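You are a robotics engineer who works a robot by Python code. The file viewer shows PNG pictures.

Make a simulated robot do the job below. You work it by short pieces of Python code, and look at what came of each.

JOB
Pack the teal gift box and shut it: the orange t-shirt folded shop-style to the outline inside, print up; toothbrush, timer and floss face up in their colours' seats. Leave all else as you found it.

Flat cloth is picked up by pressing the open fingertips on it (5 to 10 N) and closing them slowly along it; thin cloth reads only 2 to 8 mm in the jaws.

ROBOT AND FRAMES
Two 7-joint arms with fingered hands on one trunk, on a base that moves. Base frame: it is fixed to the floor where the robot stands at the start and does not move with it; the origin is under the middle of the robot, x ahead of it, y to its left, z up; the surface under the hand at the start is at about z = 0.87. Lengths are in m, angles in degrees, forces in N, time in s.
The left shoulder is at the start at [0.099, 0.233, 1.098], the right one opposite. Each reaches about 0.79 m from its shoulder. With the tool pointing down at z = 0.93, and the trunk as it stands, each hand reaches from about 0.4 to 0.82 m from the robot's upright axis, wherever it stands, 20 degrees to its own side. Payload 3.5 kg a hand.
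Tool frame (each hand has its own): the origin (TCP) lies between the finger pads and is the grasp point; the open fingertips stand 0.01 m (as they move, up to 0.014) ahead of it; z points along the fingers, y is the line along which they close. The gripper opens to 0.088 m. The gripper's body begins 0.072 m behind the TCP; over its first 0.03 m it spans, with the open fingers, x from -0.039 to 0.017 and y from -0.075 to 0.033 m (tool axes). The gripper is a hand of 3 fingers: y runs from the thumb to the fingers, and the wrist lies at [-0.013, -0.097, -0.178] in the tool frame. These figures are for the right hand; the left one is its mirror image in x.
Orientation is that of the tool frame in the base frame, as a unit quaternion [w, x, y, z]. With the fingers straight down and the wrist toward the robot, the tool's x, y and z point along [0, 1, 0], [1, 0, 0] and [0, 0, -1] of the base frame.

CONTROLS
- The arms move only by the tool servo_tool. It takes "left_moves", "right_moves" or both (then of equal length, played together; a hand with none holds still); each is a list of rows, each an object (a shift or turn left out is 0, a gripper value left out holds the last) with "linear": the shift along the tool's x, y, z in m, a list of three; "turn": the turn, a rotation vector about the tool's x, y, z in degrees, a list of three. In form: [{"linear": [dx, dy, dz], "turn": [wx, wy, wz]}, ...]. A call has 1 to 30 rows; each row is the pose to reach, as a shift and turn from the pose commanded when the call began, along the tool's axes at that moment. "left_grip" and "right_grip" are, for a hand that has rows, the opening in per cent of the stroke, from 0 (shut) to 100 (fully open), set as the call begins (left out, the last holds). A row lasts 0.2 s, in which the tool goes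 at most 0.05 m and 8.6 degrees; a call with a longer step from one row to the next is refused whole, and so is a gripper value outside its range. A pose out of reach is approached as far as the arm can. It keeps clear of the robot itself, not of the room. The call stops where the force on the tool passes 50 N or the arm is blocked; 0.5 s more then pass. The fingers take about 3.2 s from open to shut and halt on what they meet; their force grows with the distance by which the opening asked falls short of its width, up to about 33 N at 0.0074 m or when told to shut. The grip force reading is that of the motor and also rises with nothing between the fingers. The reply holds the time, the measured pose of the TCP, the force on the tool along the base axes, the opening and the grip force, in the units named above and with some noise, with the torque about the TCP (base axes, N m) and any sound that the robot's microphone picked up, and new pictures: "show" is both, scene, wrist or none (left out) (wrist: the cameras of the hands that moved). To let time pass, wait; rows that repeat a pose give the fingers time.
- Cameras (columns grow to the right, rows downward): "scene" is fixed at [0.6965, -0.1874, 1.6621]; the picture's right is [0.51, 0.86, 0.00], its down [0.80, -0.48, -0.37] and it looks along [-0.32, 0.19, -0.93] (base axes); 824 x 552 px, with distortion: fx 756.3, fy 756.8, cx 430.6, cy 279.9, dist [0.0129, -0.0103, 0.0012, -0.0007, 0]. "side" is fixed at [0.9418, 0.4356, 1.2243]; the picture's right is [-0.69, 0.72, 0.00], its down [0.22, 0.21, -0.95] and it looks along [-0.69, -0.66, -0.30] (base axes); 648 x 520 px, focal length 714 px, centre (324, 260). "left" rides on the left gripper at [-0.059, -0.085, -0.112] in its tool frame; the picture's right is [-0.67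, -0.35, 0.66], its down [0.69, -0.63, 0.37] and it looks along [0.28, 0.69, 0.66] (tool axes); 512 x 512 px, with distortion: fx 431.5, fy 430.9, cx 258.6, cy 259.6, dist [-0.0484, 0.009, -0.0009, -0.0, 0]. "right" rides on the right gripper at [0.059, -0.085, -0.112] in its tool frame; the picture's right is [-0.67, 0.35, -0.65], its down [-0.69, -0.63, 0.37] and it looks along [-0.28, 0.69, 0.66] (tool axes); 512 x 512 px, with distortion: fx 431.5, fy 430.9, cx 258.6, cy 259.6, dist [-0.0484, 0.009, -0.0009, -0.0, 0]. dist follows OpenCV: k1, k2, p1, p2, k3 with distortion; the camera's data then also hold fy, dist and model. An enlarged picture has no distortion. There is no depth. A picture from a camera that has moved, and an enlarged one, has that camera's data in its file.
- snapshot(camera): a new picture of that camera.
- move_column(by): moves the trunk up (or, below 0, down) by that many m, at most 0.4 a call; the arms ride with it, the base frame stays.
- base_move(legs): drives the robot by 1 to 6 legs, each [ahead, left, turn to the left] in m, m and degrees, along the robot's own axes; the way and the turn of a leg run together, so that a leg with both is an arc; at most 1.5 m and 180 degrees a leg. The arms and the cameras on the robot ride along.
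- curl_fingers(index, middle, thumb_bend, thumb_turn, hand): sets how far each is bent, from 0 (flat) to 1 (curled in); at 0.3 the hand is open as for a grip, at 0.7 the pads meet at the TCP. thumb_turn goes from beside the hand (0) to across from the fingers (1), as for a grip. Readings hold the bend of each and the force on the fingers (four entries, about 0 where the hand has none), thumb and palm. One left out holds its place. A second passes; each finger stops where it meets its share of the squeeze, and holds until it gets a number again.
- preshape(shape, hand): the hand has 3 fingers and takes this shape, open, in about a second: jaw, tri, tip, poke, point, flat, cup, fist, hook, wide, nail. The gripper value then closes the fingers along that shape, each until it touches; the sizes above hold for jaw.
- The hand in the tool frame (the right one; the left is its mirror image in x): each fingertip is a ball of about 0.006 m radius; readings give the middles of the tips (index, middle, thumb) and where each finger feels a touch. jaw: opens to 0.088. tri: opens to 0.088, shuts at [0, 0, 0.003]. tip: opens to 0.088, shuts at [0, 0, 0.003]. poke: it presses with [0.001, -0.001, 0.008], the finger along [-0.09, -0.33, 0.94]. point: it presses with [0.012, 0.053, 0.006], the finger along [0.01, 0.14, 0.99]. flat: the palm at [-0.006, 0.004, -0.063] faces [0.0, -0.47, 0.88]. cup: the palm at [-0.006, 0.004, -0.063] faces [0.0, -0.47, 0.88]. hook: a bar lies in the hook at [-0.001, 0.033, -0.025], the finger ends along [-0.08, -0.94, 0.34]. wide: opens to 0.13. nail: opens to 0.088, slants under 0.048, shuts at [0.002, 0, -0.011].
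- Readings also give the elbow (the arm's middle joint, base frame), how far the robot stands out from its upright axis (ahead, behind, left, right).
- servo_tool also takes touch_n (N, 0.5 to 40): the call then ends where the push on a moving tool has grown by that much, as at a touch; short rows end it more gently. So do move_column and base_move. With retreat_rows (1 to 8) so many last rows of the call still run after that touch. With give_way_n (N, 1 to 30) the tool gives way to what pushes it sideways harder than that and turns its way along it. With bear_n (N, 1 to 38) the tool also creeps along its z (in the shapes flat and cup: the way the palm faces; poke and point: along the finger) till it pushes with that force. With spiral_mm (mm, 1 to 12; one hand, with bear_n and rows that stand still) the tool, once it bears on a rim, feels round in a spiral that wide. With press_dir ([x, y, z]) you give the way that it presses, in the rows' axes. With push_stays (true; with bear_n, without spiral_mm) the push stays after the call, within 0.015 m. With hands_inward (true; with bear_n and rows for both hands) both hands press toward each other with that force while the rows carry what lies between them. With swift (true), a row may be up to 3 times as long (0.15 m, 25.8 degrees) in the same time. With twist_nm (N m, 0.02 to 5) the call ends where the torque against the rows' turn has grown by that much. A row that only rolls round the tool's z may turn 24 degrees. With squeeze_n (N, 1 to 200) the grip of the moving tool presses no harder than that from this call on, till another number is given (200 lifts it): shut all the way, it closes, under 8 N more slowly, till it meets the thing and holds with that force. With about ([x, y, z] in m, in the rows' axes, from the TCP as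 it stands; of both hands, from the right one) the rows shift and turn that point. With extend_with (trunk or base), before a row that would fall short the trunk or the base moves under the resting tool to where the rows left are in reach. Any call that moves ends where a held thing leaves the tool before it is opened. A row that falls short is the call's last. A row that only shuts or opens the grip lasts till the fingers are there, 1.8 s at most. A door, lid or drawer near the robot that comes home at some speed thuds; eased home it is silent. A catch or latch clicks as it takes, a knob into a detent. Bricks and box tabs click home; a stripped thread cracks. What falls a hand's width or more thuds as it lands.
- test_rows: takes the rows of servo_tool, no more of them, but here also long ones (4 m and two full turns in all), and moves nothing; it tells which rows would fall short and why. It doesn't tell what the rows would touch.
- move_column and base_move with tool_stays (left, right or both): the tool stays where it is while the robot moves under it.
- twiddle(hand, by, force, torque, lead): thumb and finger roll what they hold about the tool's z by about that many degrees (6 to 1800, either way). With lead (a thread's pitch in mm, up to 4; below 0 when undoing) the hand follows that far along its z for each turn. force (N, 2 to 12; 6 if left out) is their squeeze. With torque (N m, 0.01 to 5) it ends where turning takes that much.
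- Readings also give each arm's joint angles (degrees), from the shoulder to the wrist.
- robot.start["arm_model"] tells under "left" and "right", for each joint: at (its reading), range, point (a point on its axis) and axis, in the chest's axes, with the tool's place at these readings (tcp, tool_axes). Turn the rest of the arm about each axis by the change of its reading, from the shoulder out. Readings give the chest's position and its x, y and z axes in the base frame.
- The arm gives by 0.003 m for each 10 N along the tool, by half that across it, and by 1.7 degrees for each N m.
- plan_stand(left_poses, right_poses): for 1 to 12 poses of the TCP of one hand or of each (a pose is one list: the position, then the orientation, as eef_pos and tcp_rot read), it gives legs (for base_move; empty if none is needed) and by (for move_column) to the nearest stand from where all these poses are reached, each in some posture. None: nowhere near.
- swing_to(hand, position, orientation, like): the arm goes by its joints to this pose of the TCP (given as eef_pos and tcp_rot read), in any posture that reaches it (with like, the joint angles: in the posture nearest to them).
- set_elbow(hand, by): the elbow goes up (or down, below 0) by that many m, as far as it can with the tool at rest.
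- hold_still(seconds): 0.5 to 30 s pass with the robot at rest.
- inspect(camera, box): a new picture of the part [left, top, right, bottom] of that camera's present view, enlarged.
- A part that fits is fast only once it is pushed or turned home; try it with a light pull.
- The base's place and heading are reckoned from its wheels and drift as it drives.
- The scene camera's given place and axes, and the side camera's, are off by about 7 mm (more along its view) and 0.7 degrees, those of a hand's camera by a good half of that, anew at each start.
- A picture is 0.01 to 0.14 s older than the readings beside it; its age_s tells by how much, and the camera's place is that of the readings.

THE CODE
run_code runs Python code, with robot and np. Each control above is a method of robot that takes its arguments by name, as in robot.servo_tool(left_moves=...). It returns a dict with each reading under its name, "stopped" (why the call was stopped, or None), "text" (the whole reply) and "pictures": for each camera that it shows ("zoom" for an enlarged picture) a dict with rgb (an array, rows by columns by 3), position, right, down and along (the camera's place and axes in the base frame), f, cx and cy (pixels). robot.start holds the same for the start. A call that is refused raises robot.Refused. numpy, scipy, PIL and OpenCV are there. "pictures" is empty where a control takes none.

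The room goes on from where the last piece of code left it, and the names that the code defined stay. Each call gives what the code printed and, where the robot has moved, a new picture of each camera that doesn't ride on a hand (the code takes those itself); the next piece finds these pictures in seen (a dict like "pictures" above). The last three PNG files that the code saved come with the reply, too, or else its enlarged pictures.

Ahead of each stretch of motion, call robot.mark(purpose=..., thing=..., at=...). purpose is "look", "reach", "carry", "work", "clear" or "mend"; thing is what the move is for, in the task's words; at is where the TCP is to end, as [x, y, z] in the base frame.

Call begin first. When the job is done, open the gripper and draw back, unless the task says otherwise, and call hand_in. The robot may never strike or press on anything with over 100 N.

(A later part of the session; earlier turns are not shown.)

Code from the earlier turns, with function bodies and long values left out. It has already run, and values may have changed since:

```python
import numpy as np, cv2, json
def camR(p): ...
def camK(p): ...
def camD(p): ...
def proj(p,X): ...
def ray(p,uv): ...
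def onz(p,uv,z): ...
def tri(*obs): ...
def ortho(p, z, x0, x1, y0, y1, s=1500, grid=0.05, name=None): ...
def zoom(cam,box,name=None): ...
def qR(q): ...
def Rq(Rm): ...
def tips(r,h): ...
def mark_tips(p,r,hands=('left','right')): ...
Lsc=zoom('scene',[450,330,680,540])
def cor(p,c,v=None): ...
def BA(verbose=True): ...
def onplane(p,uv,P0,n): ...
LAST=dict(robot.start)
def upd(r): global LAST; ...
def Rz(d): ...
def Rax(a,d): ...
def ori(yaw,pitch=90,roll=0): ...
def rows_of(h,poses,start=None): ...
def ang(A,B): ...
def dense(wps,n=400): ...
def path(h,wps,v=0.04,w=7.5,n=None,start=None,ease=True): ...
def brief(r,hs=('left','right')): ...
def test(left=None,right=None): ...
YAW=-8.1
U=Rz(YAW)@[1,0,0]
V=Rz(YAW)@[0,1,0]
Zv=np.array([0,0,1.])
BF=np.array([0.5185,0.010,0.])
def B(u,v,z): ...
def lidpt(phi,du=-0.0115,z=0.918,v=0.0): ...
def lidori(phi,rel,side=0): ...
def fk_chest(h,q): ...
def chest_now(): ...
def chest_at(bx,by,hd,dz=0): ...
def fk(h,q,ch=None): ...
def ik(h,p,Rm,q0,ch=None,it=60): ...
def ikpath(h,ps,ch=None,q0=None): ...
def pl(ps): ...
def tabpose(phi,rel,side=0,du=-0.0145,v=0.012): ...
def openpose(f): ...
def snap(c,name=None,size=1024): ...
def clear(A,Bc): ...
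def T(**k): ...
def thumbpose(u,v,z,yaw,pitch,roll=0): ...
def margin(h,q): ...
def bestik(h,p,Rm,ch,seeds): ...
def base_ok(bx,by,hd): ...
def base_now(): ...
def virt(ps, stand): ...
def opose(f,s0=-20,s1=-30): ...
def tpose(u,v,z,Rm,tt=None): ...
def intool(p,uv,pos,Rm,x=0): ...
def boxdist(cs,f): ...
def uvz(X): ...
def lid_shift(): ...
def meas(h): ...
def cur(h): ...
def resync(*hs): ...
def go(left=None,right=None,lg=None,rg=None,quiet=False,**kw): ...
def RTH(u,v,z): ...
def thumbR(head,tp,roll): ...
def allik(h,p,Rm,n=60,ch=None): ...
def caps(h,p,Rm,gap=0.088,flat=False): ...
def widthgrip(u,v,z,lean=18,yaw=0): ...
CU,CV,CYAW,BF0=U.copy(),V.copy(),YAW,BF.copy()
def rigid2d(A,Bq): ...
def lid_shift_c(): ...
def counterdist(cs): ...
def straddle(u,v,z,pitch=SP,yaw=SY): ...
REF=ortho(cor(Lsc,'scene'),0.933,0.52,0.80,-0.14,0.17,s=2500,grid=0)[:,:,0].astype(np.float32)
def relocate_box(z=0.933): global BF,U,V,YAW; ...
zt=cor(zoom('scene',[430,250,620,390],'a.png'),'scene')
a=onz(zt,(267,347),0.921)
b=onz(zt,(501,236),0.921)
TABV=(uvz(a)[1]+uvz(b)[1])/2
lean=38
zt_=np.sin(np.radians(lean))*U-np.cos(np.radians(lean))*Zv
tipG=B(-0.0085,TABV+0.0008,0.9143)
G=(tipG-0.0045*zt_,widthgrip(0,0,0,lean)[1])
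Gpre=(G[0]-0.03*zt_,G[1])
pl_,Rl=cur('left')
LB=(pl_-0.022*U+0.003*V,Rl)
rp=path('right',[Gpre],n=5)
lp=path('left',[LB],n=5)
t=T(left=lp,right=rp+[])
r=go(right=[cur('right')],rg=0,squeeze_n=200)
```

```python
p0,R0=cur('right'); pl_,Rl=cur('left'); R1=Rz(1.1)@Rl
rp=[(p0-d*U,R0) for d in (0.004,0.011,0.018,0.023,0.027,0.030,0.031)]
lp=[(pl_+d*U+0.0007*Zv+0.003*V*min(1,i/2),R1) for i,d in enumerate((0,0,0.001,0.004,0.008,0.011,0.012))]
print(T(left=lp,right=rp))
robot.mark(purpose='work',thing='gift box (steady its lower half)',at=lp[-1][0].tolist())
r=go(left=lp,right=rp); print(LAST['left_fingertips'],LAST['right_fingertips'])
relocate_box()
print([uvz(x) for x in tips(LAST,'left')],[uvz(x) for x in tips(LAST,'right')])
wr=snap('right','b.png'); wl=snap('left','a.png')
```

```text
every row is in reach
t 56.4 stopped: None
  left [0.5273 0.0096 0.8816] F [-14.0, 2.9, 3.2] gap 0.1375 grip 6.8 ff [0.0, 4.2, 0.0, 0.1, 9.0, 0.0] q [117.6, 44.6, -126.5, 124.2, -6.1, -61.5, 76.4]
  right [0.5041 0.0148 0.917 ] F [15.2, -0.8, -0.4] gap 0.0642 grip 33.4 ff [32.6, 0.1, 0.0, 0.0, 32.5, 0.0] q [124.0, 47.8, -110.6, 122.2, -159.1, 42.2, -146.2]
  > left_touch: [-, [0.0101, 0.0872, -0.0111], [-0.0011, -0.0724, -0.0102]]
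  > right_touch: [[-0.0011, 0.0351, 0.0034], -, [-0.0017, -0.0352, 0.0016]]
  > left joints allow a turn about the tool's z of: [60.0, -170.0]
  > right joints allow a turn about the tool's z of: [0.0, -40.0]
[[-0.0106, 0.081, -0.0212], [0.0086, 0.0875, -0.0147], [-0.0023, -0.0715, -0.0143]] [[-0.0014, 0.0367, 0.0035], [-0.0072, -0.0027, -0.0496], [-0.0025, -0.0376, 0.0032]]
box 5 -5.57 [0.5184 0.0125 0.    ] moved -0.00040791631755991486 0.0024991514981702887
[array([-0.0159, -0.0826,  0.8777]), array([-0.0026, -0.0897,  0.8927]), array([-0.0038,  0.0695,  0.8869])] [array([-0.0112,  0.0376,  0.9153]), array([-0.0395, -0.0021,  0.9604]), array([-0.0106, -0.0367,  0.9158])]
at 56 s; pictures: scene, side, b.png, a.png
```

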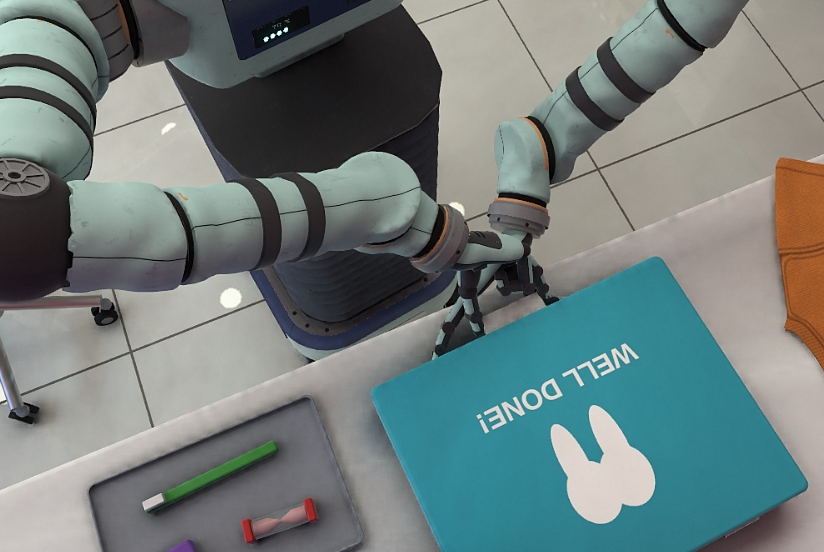

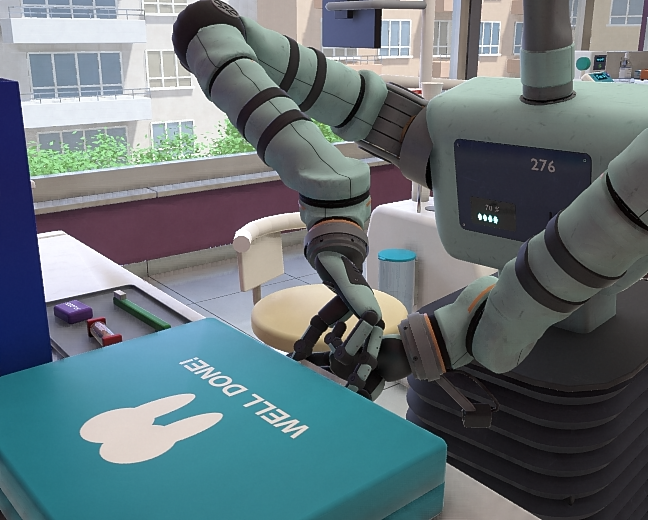

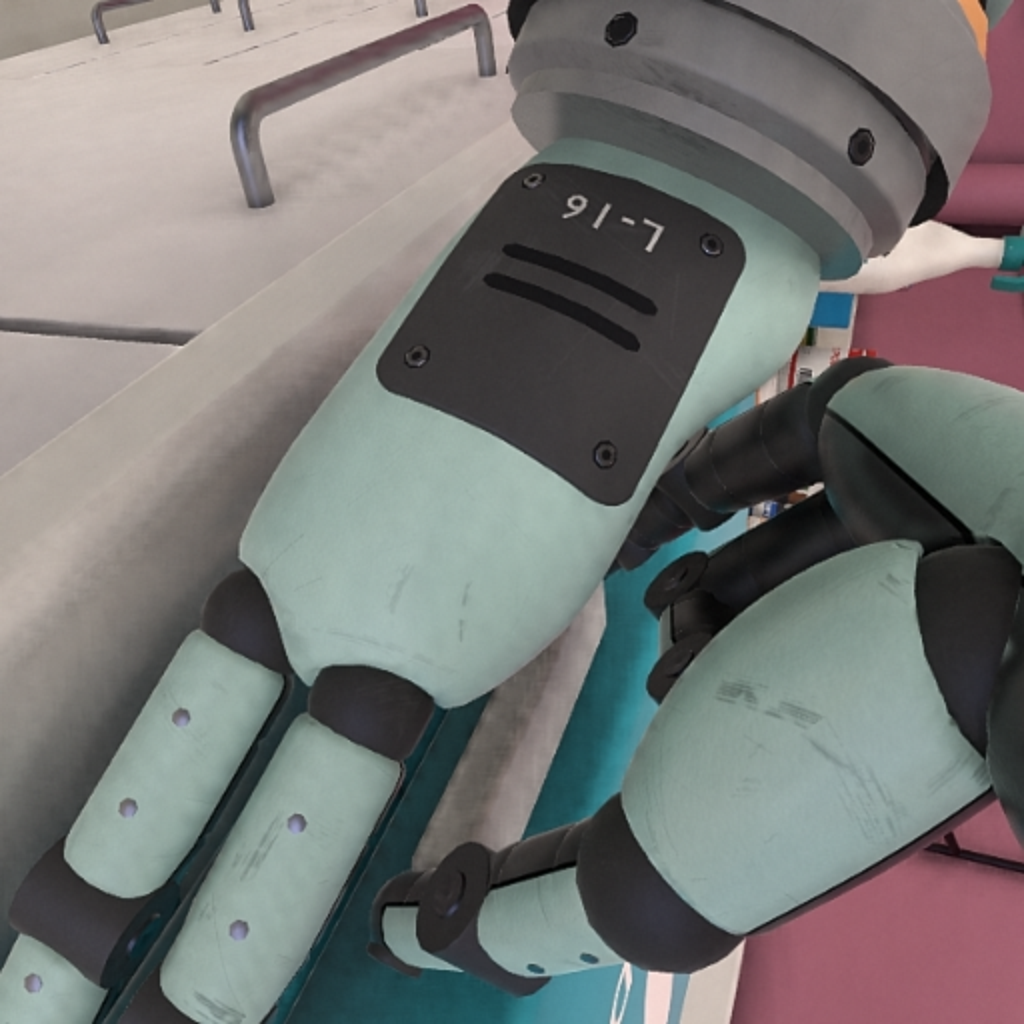

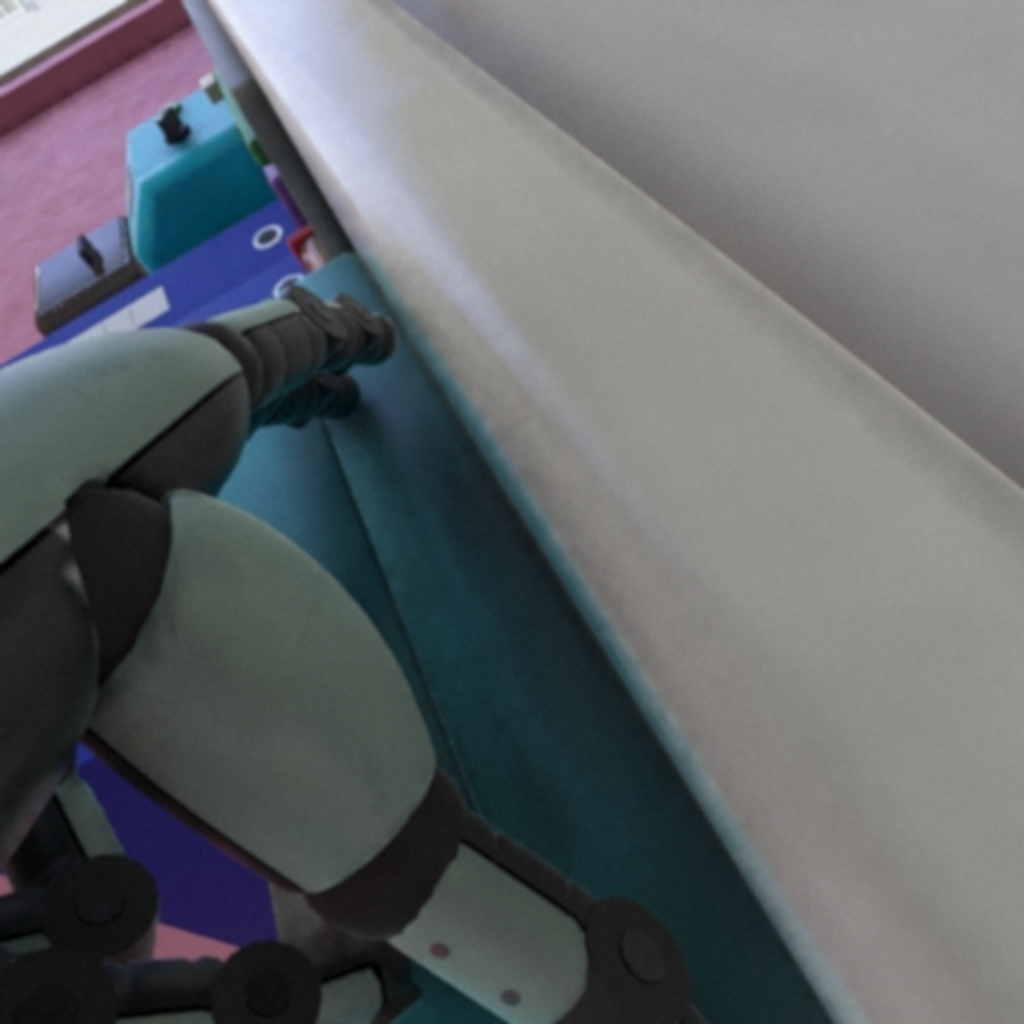

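```python
pR0,RR0=cur('right')
robot.mark(purpose='work',thing='gift box lid',at=(pR0+0.02*Zv).tolist())
def liftto(dz,prev):
    r=go(right=[(pR0+d*Zv+(0.06*d)*U,RR0) for d in ((prev+dz)/2,dz)],quiet=True)
    tl=tips(LAST,'left'); tr=tips(LAST,'right')
    print(dz,'R F',r['right_ft_force'],'L F',r['left_ft_force'],'lff',r['left_finger forces'],'Ltipz',tl[1:,2],'Rtipz',tr[[0,2],2],[l for l in r['text'].split('\n') if 'sound' in l.lower() or 'click' in l])
    return r
prev=0;Fz=[]
for dz in (0.005,0.010,0.014):
    r=liftto(dz,prev); prev=dz; Fz.append(-r['right_ft_force'][2])
    if r['stopped'] or (len(Fz)>1 and Fz[-1]<Fz[-2]-2): break
wr=snap('right','b.png'); wl=snap('left','a.png'); zs=zoom('side',[330,400,480,520],'c.png')
```

```text
0.005 R F [15.6, -0.5, -7.4] L F [-15.8, 2.2, 3.9] lff [0.0, 6.4, 0.0, 0.1, 9.1, 0.1] Ltipz [0.8943 0.8876] Rtipz [0.9177 0.9171] []
0.01 R F [15.7, 0.2, -11.7] L F [-16.6, 2.1, 7.0] lff [0.0, 6.6, 0.1, 0.1, 9.7, 0.1] Ltipz [0.8956 0.8893] Rtipz [0.9212 0.9209] []
0.014 R F [15.9, 0.3, -14.1] L F [-15.7, 2.5, 9.9] lff [0.1, 3.6, 0.0, 0.0, 12.2, 0.0] Ltipz [0.8964 0.8926] Rtipz [0.9245 0.9242] []
at 59 s; pictures: scene, side, b.png, a.png, c.png
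```

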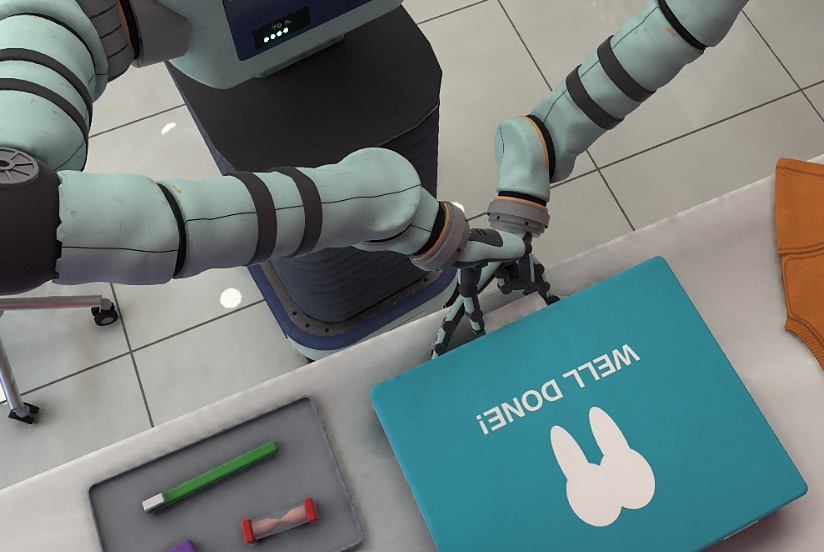

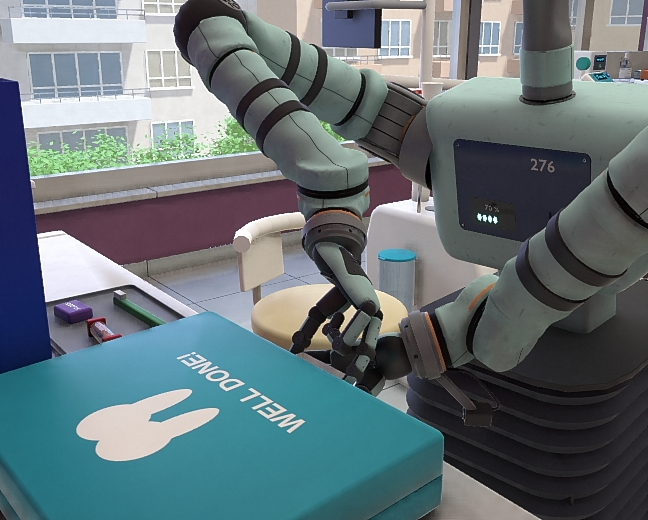

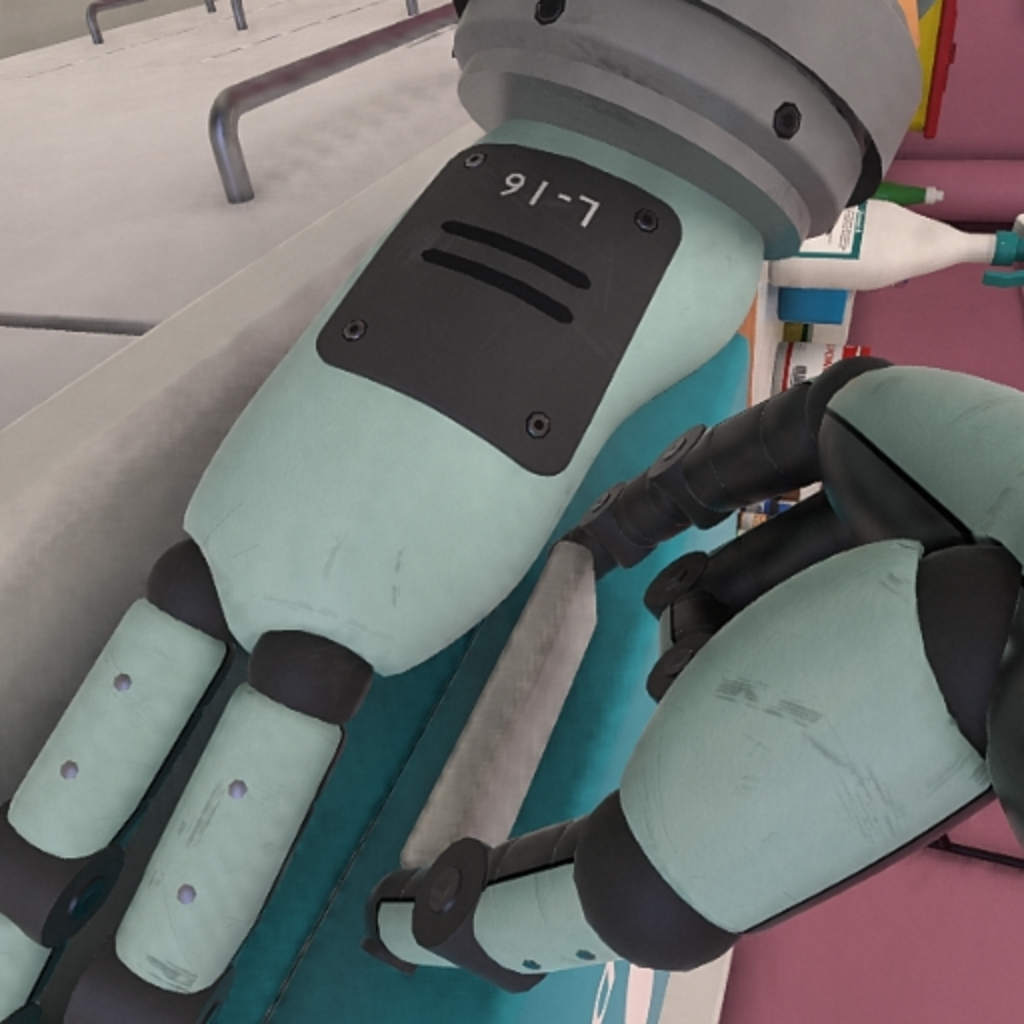

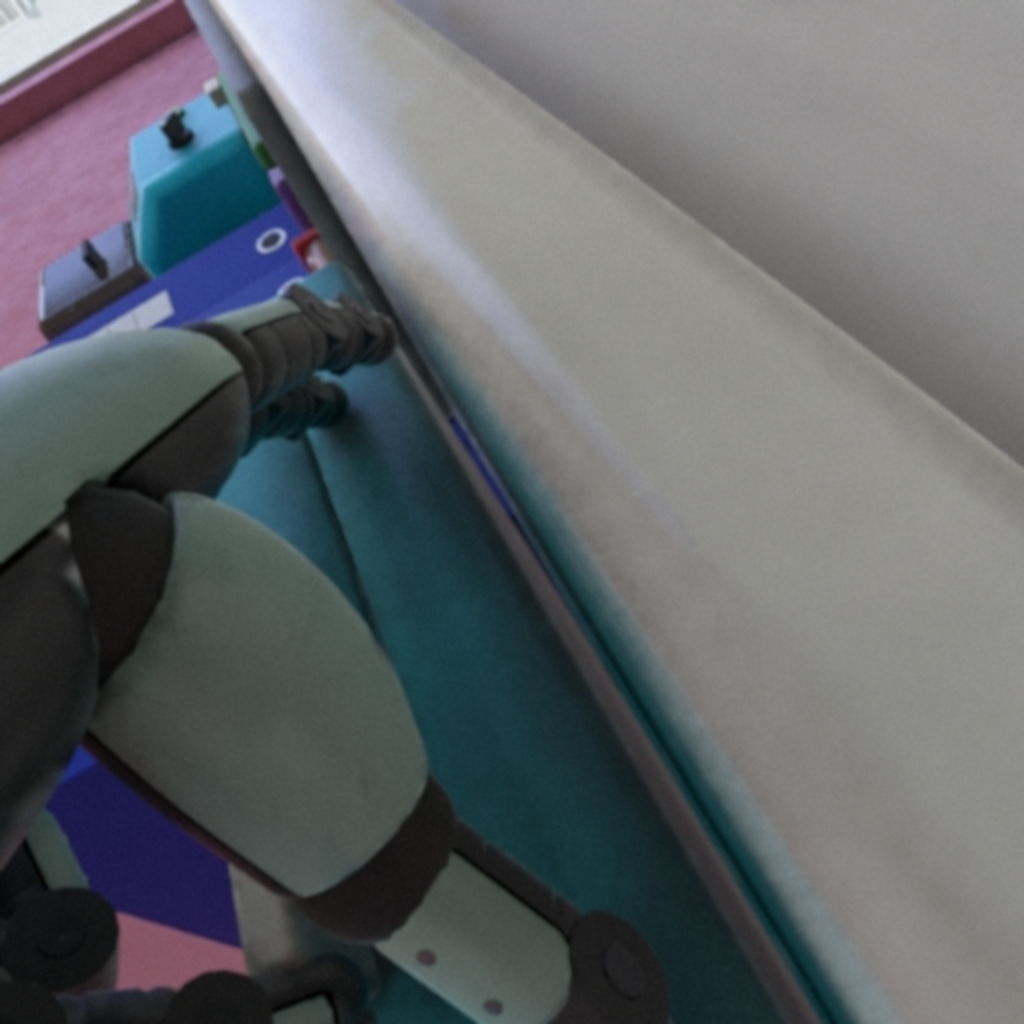

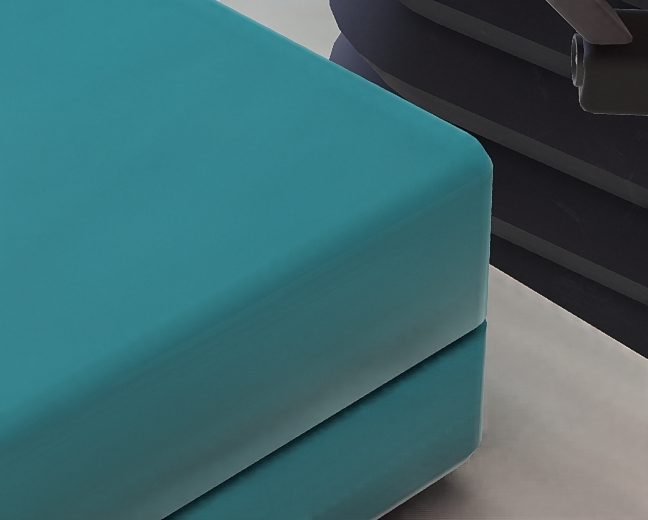

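```python
pL0,RL0=cur('left')
def step(dzr,dzl,dul,yawl=0):
    a=cur('left');b=cur('right')
    A=(pL0+dul*U+dzl*Zv,Rz(yawl)@RL0); Bq=(pR0+dzr*Zv+0.03*dzr*U,RR0)
    r=go(left=[(np.array([A[0][0],A[0][1],(a[0][2]*2+A[0][2])/3]),A[1]),A],right=[((2*b[0]+Bq[0])/3,RR0),Bq],quiet=True)
    tl=tips(LAST,'left'); tr=tips(LAST,'right')
    print(dzr,dzl,dul,'R F',r['right_ft_force'],'L F',r['left_ft_force'],'lff',r['left_finger forces'],'Ltipz',tl[:,2],'Rtipz',tr[[0,2],2],r['left_fingertips'],r['right_touch'] if 'right_touch' in r else None,[l for l in r['text'].split('\n') if 'sound' in l.lower() or 'click' in l])
    return r
r=step(0.016,-0.003,0.005,1.0)
wr=snap('right','b.png'); wl=snap('left','a.png'); zs=zoom('side',[330,400,480,520],'c.png')
```

```text
0.016 -0.003 0.005 R F [17.9, -1.2, -10.4] L F [-16.3, 2.0, 6.9] lff [0.2, 7.6, 0.0, 0.1, 10.1, 0.0] Ltipz [0.8748 0.8927 0.8898] Rtipz [0.9271 0.9281] [[-0.0106, 0.081, -0.0212], [0.0111, 0.0885, -0.0161], [0.0029, -0.0706, -0.0138]] [[-0.0005, 0.0355, 0.0025], None, [-0.0026, -0.0354, 0.0014]] []
at 59 s; pictures: scene, side, b.png, a.png, c.png
```

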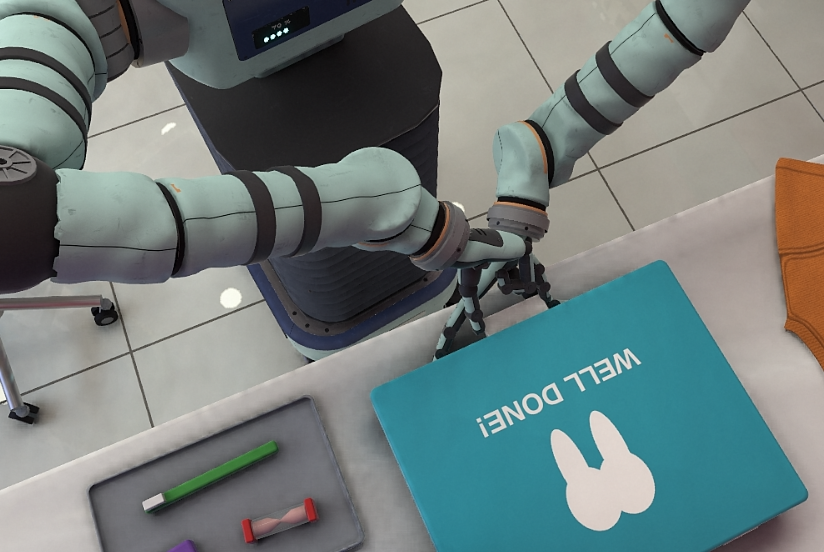

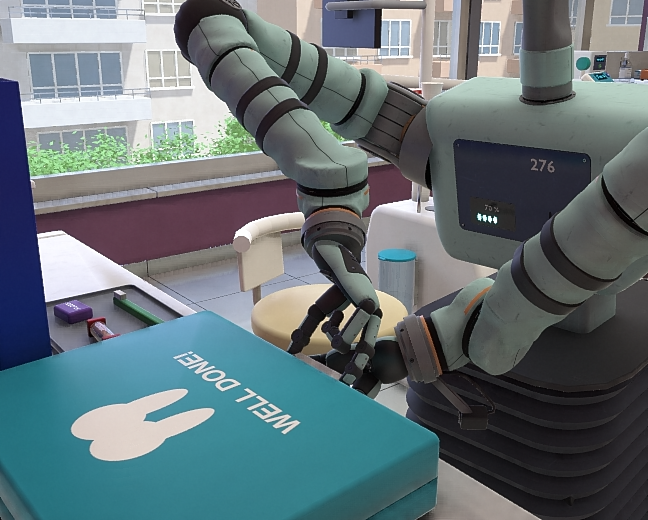

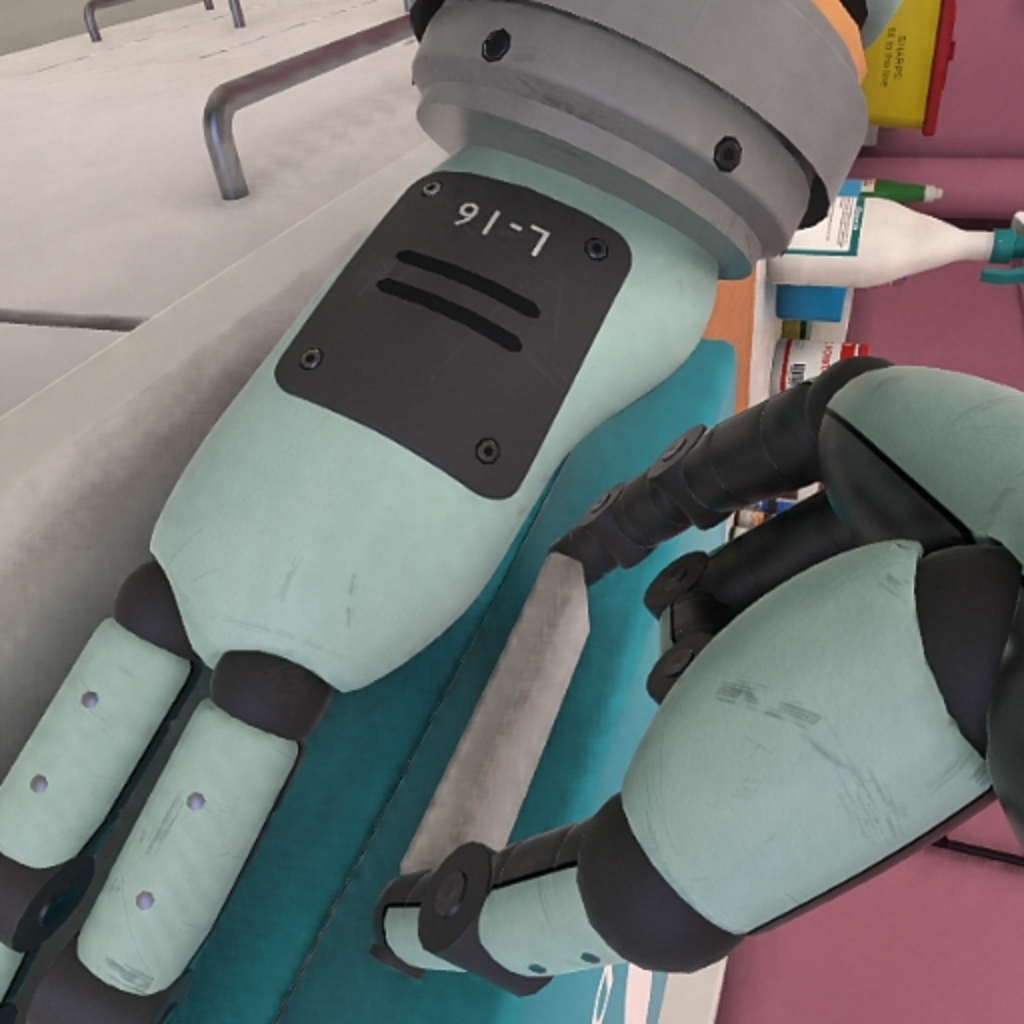

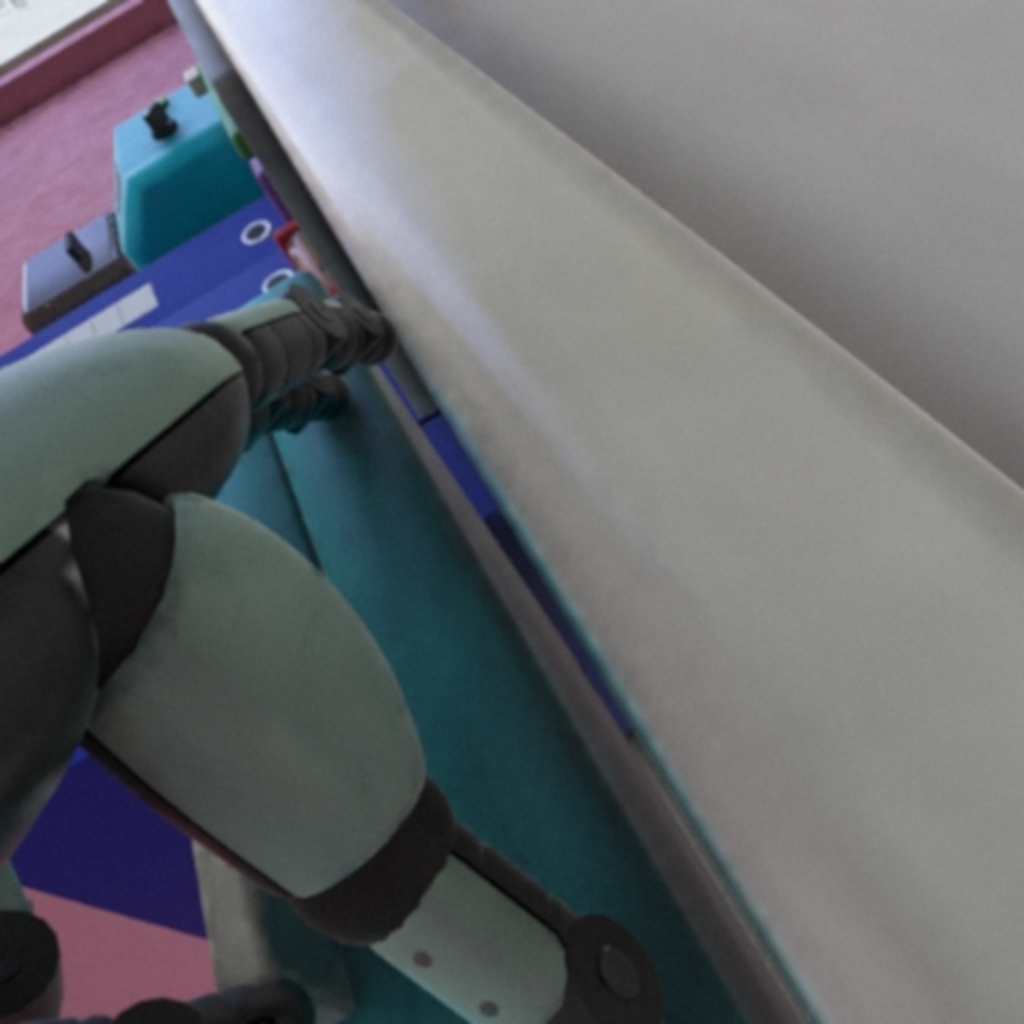

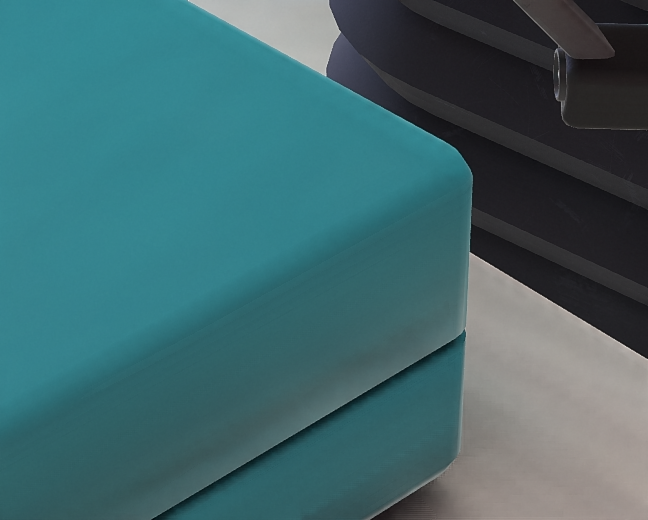

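```python
print(LAST['left_touch'],LAST['left_fingertips']); print(LAST['right_touch'],LAST['right_fingertips'])
print(LAST['text'])
z1=zoom('left',[330,430,400,512],'a.png'); z2=zoom('right',[170,420,250,500],'b.png'); z3=zoom('right',[130,380,230,512],'c.png')
```

```text
[None, [0.0125, 0.0891, -0.0126], [0.0039, -0.072, -0.0104]] [[-0.0106, 0.081, -0.0212], [0.0111, 0.0885, -0.0161], [0.0029, -0.0706, -0.0138]]
[[-0.0005, 0.0355, 0.0025], None, [-0.0026, -0.0354, 0.0014]] [[0.0, 0.0366, 0.0028], [-0.0072, -0.0027, -0.0496], [-0.0021, -0.0381, 0.0029]]
clock: 59.5
left_eef_pos: [0.5308, 0.0084, 0.8794]
left_tcp_rot: [0.015, 0.829, -0.054, 0.557]
left_ft_force: [-16.3, 2.0, 6.9]
left_wrist_torque: [0.75, 0.09, -0.27]
left_finger_gap: 0.1375
left_finger_force: 8.6
left_shape: fingers
left_bend: [0.0, 0.01, 0.0, 1.0]
left_finger forces: [0.2, 7.6, 0.0, 0.1, 10.1, 0.0]
left_fingertips: [[-0.0106, 0.081, -0.0212], [0.0111, 0.0885, -0.0161], [0.0029, -0.0706, -0.0138]]
left_touch: [-, [0.0125, 0.0891, -0.0126], [0.0039, -0.072, -0.0104]]
left_joint angles: [117.3, 44.0, -126.2, 123.5, -5.3, -61.9, 75.8]
left_elbow: [0.38, 0.308, 1.181]
right_eef_pos: [0.5063, 0.0133, 0.9292]
right_tcp_rot: [0.326, 0.048, 0.944, -0.015]
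right_ft_force: [17.9, -1.2, -10.4]
right_wrist_torque: [-0.1, 0.12, -0.27]
right_finger_gap: 0.0645
right_finger_force: 33.0
right_shape: tip
right_bend: [0.41, 1.0, 0.44, 1.0]
right_finger forces: [32.9, 0.0, 0.0, 0.1, 32.3, 0.0]
right_fingertips: [[0.0, 0.0366, 0.0028], [-0.0072, -0.0027, -0.0496], [-0.0021, -0.0381, 0.0029]]
right_touch: [[-0.0005, 0.0355, 0.0025], -, [-0.0026, -0.0354, 0.0014]]
right_joint angles: [126.3, 48.6, -110.9, 122.2, -155.6, 40.8, -147.1]
right_elbow: [0.357, -0.314, 1.233]
left joints allow a turn about the tool's z of: [30.0, -170.0]
right joints allow a turn about the tool's z of: [10.0, -20.0]
trunk travel left (down, up): [-0.165, 0.289]
robot x, y, heading: [0.0032, 0.0038, 0.2]
stands out: [0.54, 0.23, 0.38, 0.38]
chest position: [0.0416, 0.0, 1.0833]
chest axes: [[0.9744, 0.0, -0.2246], [0.0001, 1.0, 0.0], [0.2246, 0.0, 0.9744]]
at 59 s; pictures: a.png, b.png, c.png
```

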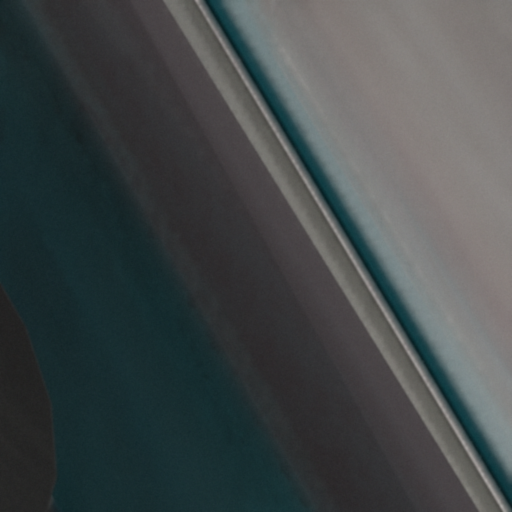

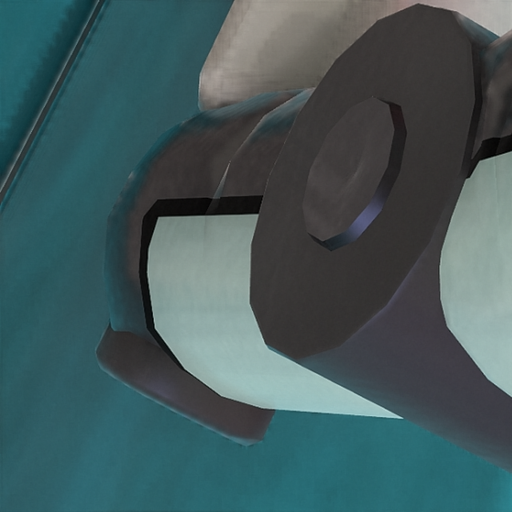

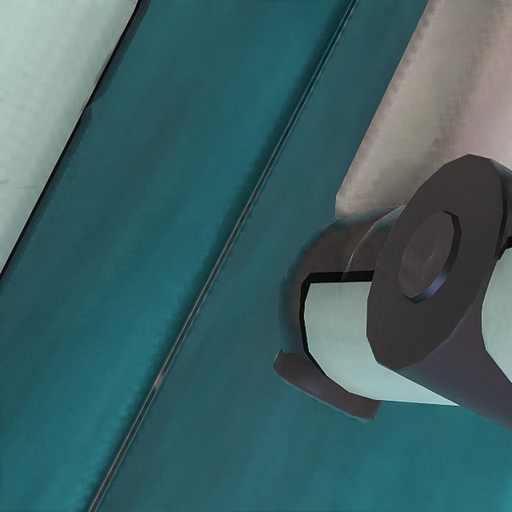

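```python
pr,Rr=cur('right'); pl_,Rl=cur('left')
robot.mark(purpose='mend',thing='gift box (set it flat, ready a fingernail for the seam)',at=(pl_-0.055*U).tolist())
Rend=pR0+0.008*U
rp=[(pr+(Rend-pr)*k,Rr) for k in (0.15,0.45,0.75,0.93,1,1,1)]
lp=[(pl_-d*U+z*Zv,Rl) for d,z in ((0.005,0.001),(0.011,0.002),(0.018,0.004),(0.03,0.007),(0.045,0.011),(0.056,0.014),(0.06,0.015))]
t=T(left=lp,right=rp); print(t)
if t.startswith('every'):
    r=go(left=lp,right=rp)
    r=upd(robot.preshape(shape='point',hand='left')); print(r['left_fingertips'],r['left_bend'])
    relocate_box()
    print([uvz(x) for x in tips(LAST,'left')],[uvz(x) for x in tips(LAST,'right')],LAST['right_fingertips'],LAST['right_ft_force'])
    wr=snap('right','b.png'); zs=zoom('side',[260,300,430,440],'c.png'); zt=zoom('scene',[400,220,580,370],'a.png')
```

```text
every row is in reach
t 60.7 stopped: stopped in row 4 (left hand): the held thing left the tool; the commanded pose is now the measured one
  left [0.5094 0.0114 0.8848] F [1.6, 0.9, 1.7] gap 0.1373 grip 0.1 ff [0.0, 0.0, 0.0, 0.0, 0.1, 0.0] q [116.7, 44.7, -126.1, 127.6, -3.6, -66.2, 75.7]
  right [0.5054 0.0153 0.9199] F [-3.3, 0.6, -0.3] gap 0.0634 grip 33.1 ff [31.5, 0.1, 0.0, 0.0, 31.6, 0.0] q [123.6, 47.8, -110.7, 121.4, -158.4, 40.8, -146.6]
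  > right_touch: [[0.0006, 0.0346, 0.0031], -, [-0.0011, -0.0345, 0.0011]]
  > left joints allow a turn about the tool's z of: [70.0, -170.0]
  > right joints allow a turn about the tool's z of: [0.0, -30.0]
  > stopped in row 4 (left hand): the held thing left the tool; the commanded pose is now the measured one
  (resync left 0.0333 0.1 )
  (resync right 0.0028 0.4 )
[[-0.0107, 0.0573, -0.002], [0.0095, -0.007, -0.044], [-0.0147, 0.0292, -0.0222]] [0.25, 0.96, 1.0, 0.59]
box 5 -4.62 [0.522  0.0135 0.    ] moved 0.0030103659895285083 0.003975159989649421
[array([-0.0194, -0.0605,  0.8753]), array([-0.0489,  0.0038,  0.9114]), array([-0.0389, -0.032 ,  0.8799])] [array([-0.0136,  0.0381,  0.9174]), array([-0.041 , -0.0029,  0.9626]), array([-0.0126, -0.0371,  0.9184])] [[-0.0001, 0.0379, 0.0031], [-0.0072, -0.0027, -0.0496], [-0.0029, -0.0373, 0.0026]] [-0.2, 1.2, -2.3]
at 62 s; pictures: scene, side, b.png, c.png, a.png
```

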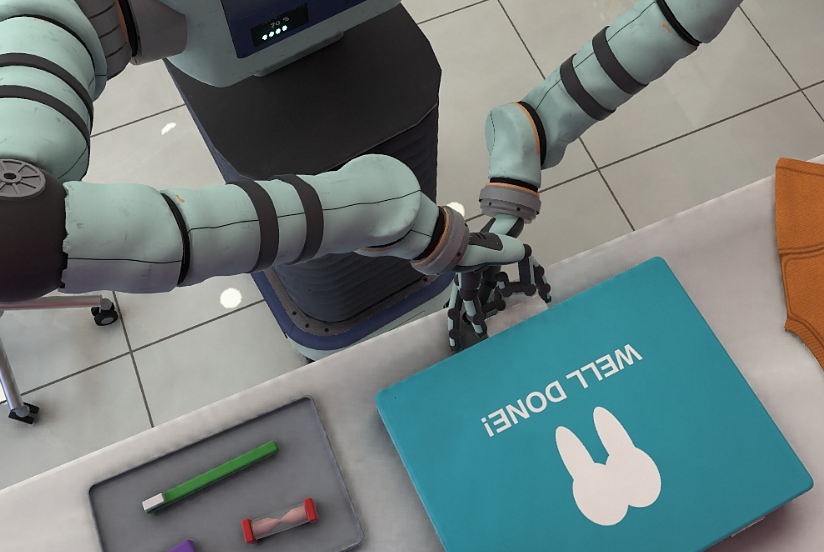

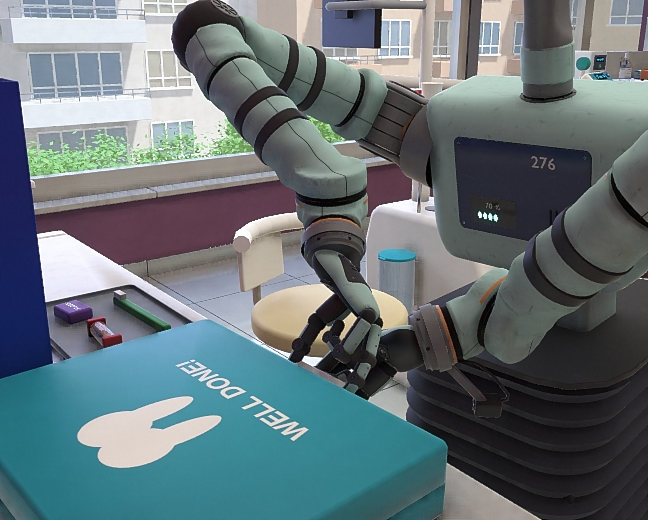

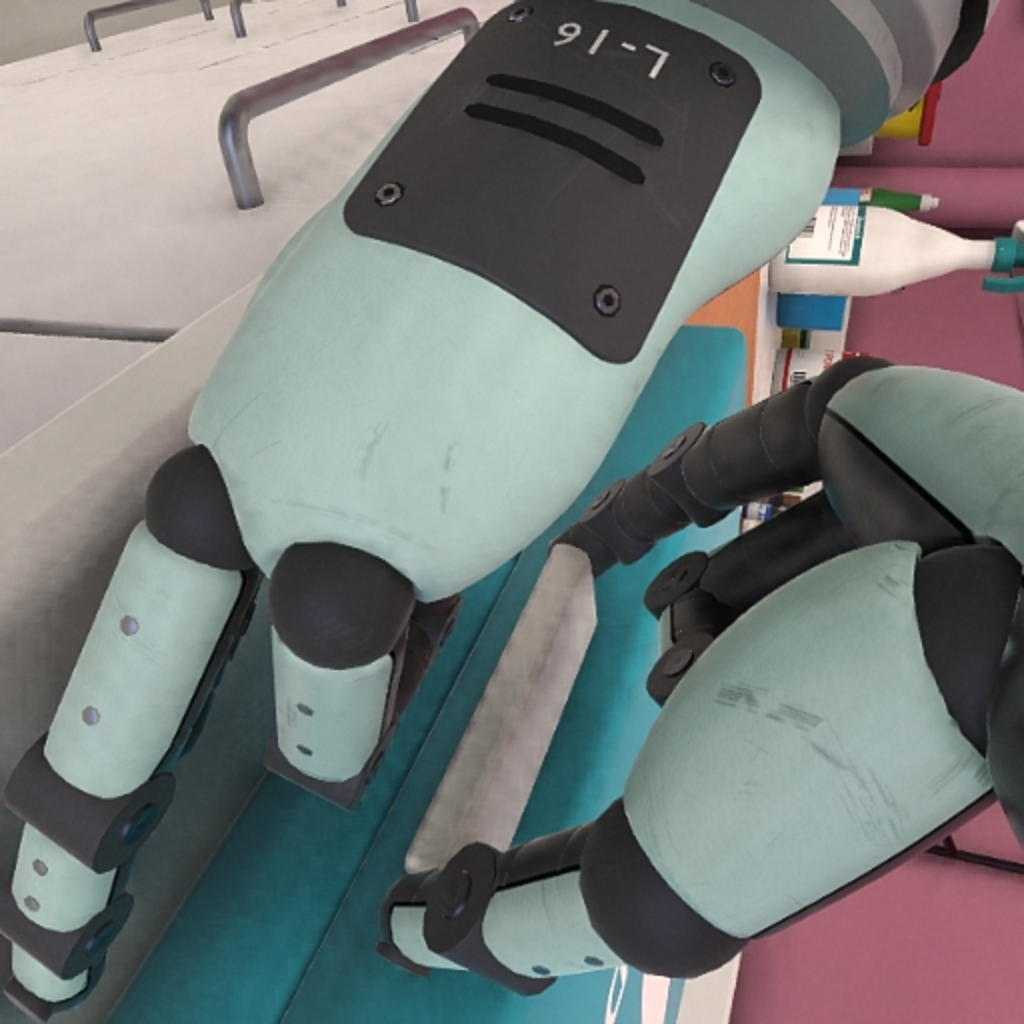

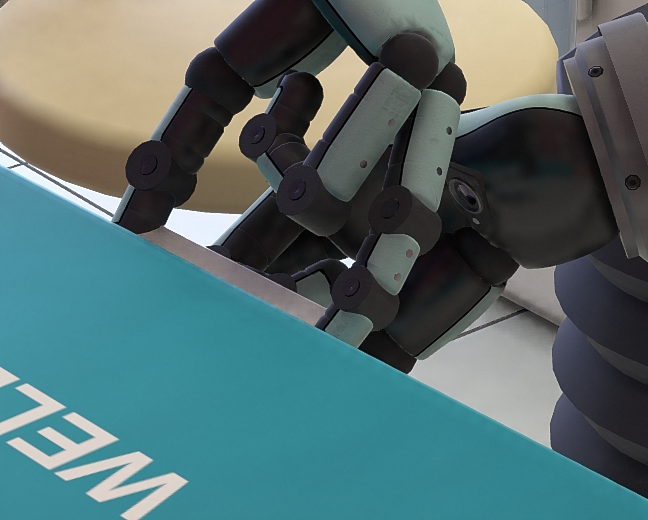

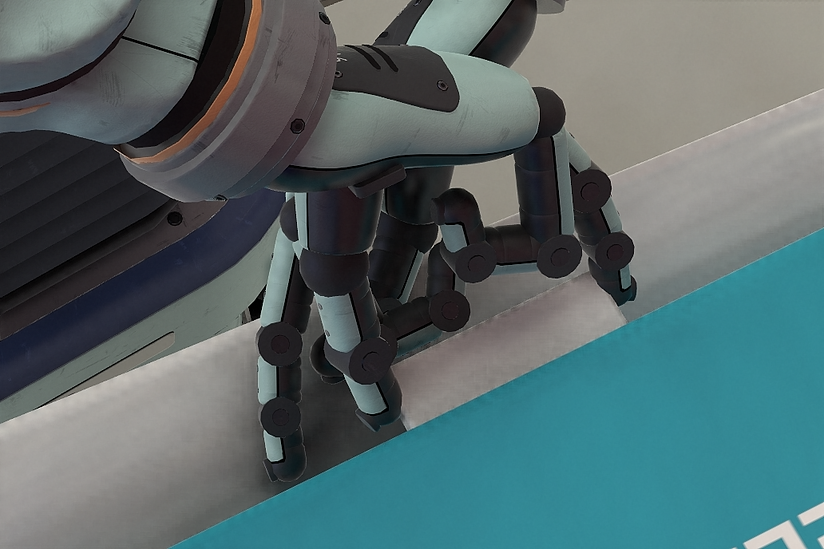

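```python
def chain_caps(h,p,Rm,chs):
    m=np.array([1,1,1]) if h=='right' else np.array([-1,1,1]); out=[]
    for nm,ch in chs:
        for (A,ra),(Bq,rb) in zip(ch[:-1],ch[1:]):
            for t in np.linspace(0,1,6): out.append((nm,p+Rm@(m*(np.array(A)*(1-t)+t*np.array(Bq))),ra*(1-t)+t*rb))
    return out
BODY=[('palm',[((-0.002,0.008,-0.078),.02),((-0.008,-0.04,-0.115),.024),((-0.012,-0.07,-0.145),.038),((-0.013,-0.097,-0.178),.042)]),('cam',[((0.059,-0.085,-0.112),.014),((0.063,-0.095,-0.122),.017),((0.02,-0.075,-0.145),.008)])]
MIDC=('middle',[((-0.008,-0.004,-0.047),.0065),((-0.010,-0.002,-0.030),.008),((-0.013,0.022,-0.026),.009),((-0.012,0.026,-0.068),.009)])
POINT=[('index',[((0.012,0.053,0.001),.0062),((0.012,0.051,-0.012),.0075),((0.011,0.045,-0.033),.0085),((0.009,0.024,-0.068),.009)]),MIDC,('thumb',[((0.015,0.029,-0.022),.0065),((0.012,0.008,-0.018),.009),((0.008,-0.015,-0.036),.011),((0.003,-0.03,-0.075),.016)])]+BODY
TIPG=[('index',[((0,0.038,0.004),.0062),((0.002,0.038,-0.009),.0075),((0.005,0.036,-0.031),.0085),((0.009,0.024,-0.068),.009)]),MIDC,('thumb',[((0,-0.038,0.003),.0062),((0,-0.038,-0.015),.009),((0,-0.035,-0.042),.01),((0.003,-0.034,-0.075),.016)])]+BODY
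def tabdist(cs,du=0):
    best=(9,'')
    for nm,p,r_ in cs:
        q=uvz(p)-[du,0,0]; d=np.maximum(np.maximum(np.array([-.0205,-.034,.915])-q,q-np.array([0,.036,.921])),0); best=min(best,(round(np.linalg.norm(d)-r_,4),nm))
    return best
PT0=np.array([-0.012,0.053,0.001])
def pointpose(u,v,z,pitch,head=0,roll=0):
    Rm=ori(YAW+head,pitch,roll); return (B(u,v,z)-Rm@PT0,Rm)
for du in (0,-0.012,-0.022):
  for pitch,head in ((44,0),(48,0),(48,10),(52,0)):
    F=pointpose(du-0.008,0.0,0.8957,pitch,head); cs=chain_caps('left',*F,POINT)
    Gr=widthgrip(du-0.012,TABV,0.9178,30); cr=chain_caps('right',*Gr,TIPG)
    ps=path('left',[pointpose(du-0.05,-0.05,0.895,26,-2,85),pointpose(du-0.045,-0.02,0.90,40,head,40),pointpose(du-0.03,0,0.897,pitch,head),F])
    print(du,pitch,head,'tab',tabdist(cs,du),'counter',counterdist(cs),clear(cs,cr)[0],T(left=ps)[:120])
```

```text
0 44 0 tab (np.float64(0.0018), 'index') counter (np.float64(-0.0043), 'thumb') (('index', 'middle'), np.float64(0.024)) every row is in reach
0 48 0 tab (np.float64(0.0002), 'index') counter (np.float64(-0.0001), 'thumb') (('index', 'middle'), np.float64(0.021)) every row is in reach
0 48 10 tab (np.float64(0.0001), 'index') counter (np.float64(-0.0005), 'thumb') (('index', 'middle'), np.float64(0.021)) every row is in reach
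0 52 0 tab (np.float64(-0.0014), 'index') counter (np.float64(0.0036), 'thumb') (('index', 'middle'), np.float64(0.019)) every row is in reach
-0.012 44 0 tab (np.float64(0.0018), 'index') counter (np.float64(-0.0019), 'thumb') (('index', 'middle'), np.float64(0.024)) every row is in reach
-0.012 48 0 tab (np.float64(0.0002), 'index') counter (np.float64(0.0015), 'thumb') (('index', 'middle'), np.float64(0.021)) every row is in reach
-0.012 48 10 tab (np.float64(0.0001), 'index') counter (np.float64(0.0011), 'thumb') (('index', 'middle'), np.float64(0.021)) every row is in reach
-0.012 52 0 tab (np.float64(-0.0014), 'index') counter (np.float64(0.0049), 'thumb') (('index', 'middle'), np.float64(0.019)) every row is in reach
-0.022 44 0 tab (np.float64(0.0018), 'index') counter (np.float64(0.0054), 'thumb') (('index', 'middle'), np.float64(0.024)) every row is in reach
-0.022 48 0 tab (np.float64(0.0002), 'index') counter (np.float64(0.0081), 'thumb') (('index', 'middle'), np.float64(0.021)) every row is in reach
-0.022 48 10 tab (np.float64(0.0001), 'index') counter (np.float64(0.0071), 'thumb') (('index', 'middle'), np.float64(0.021)) every row is in reach
-0.022 52 0 tab (np.float64(-0.0014), 'index') counter (np.float64(0.0109), 'thumb') (('index', 'middle'), np.float64(0.019)) every row is in reach
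at 62 s; pictures: scene, side
```

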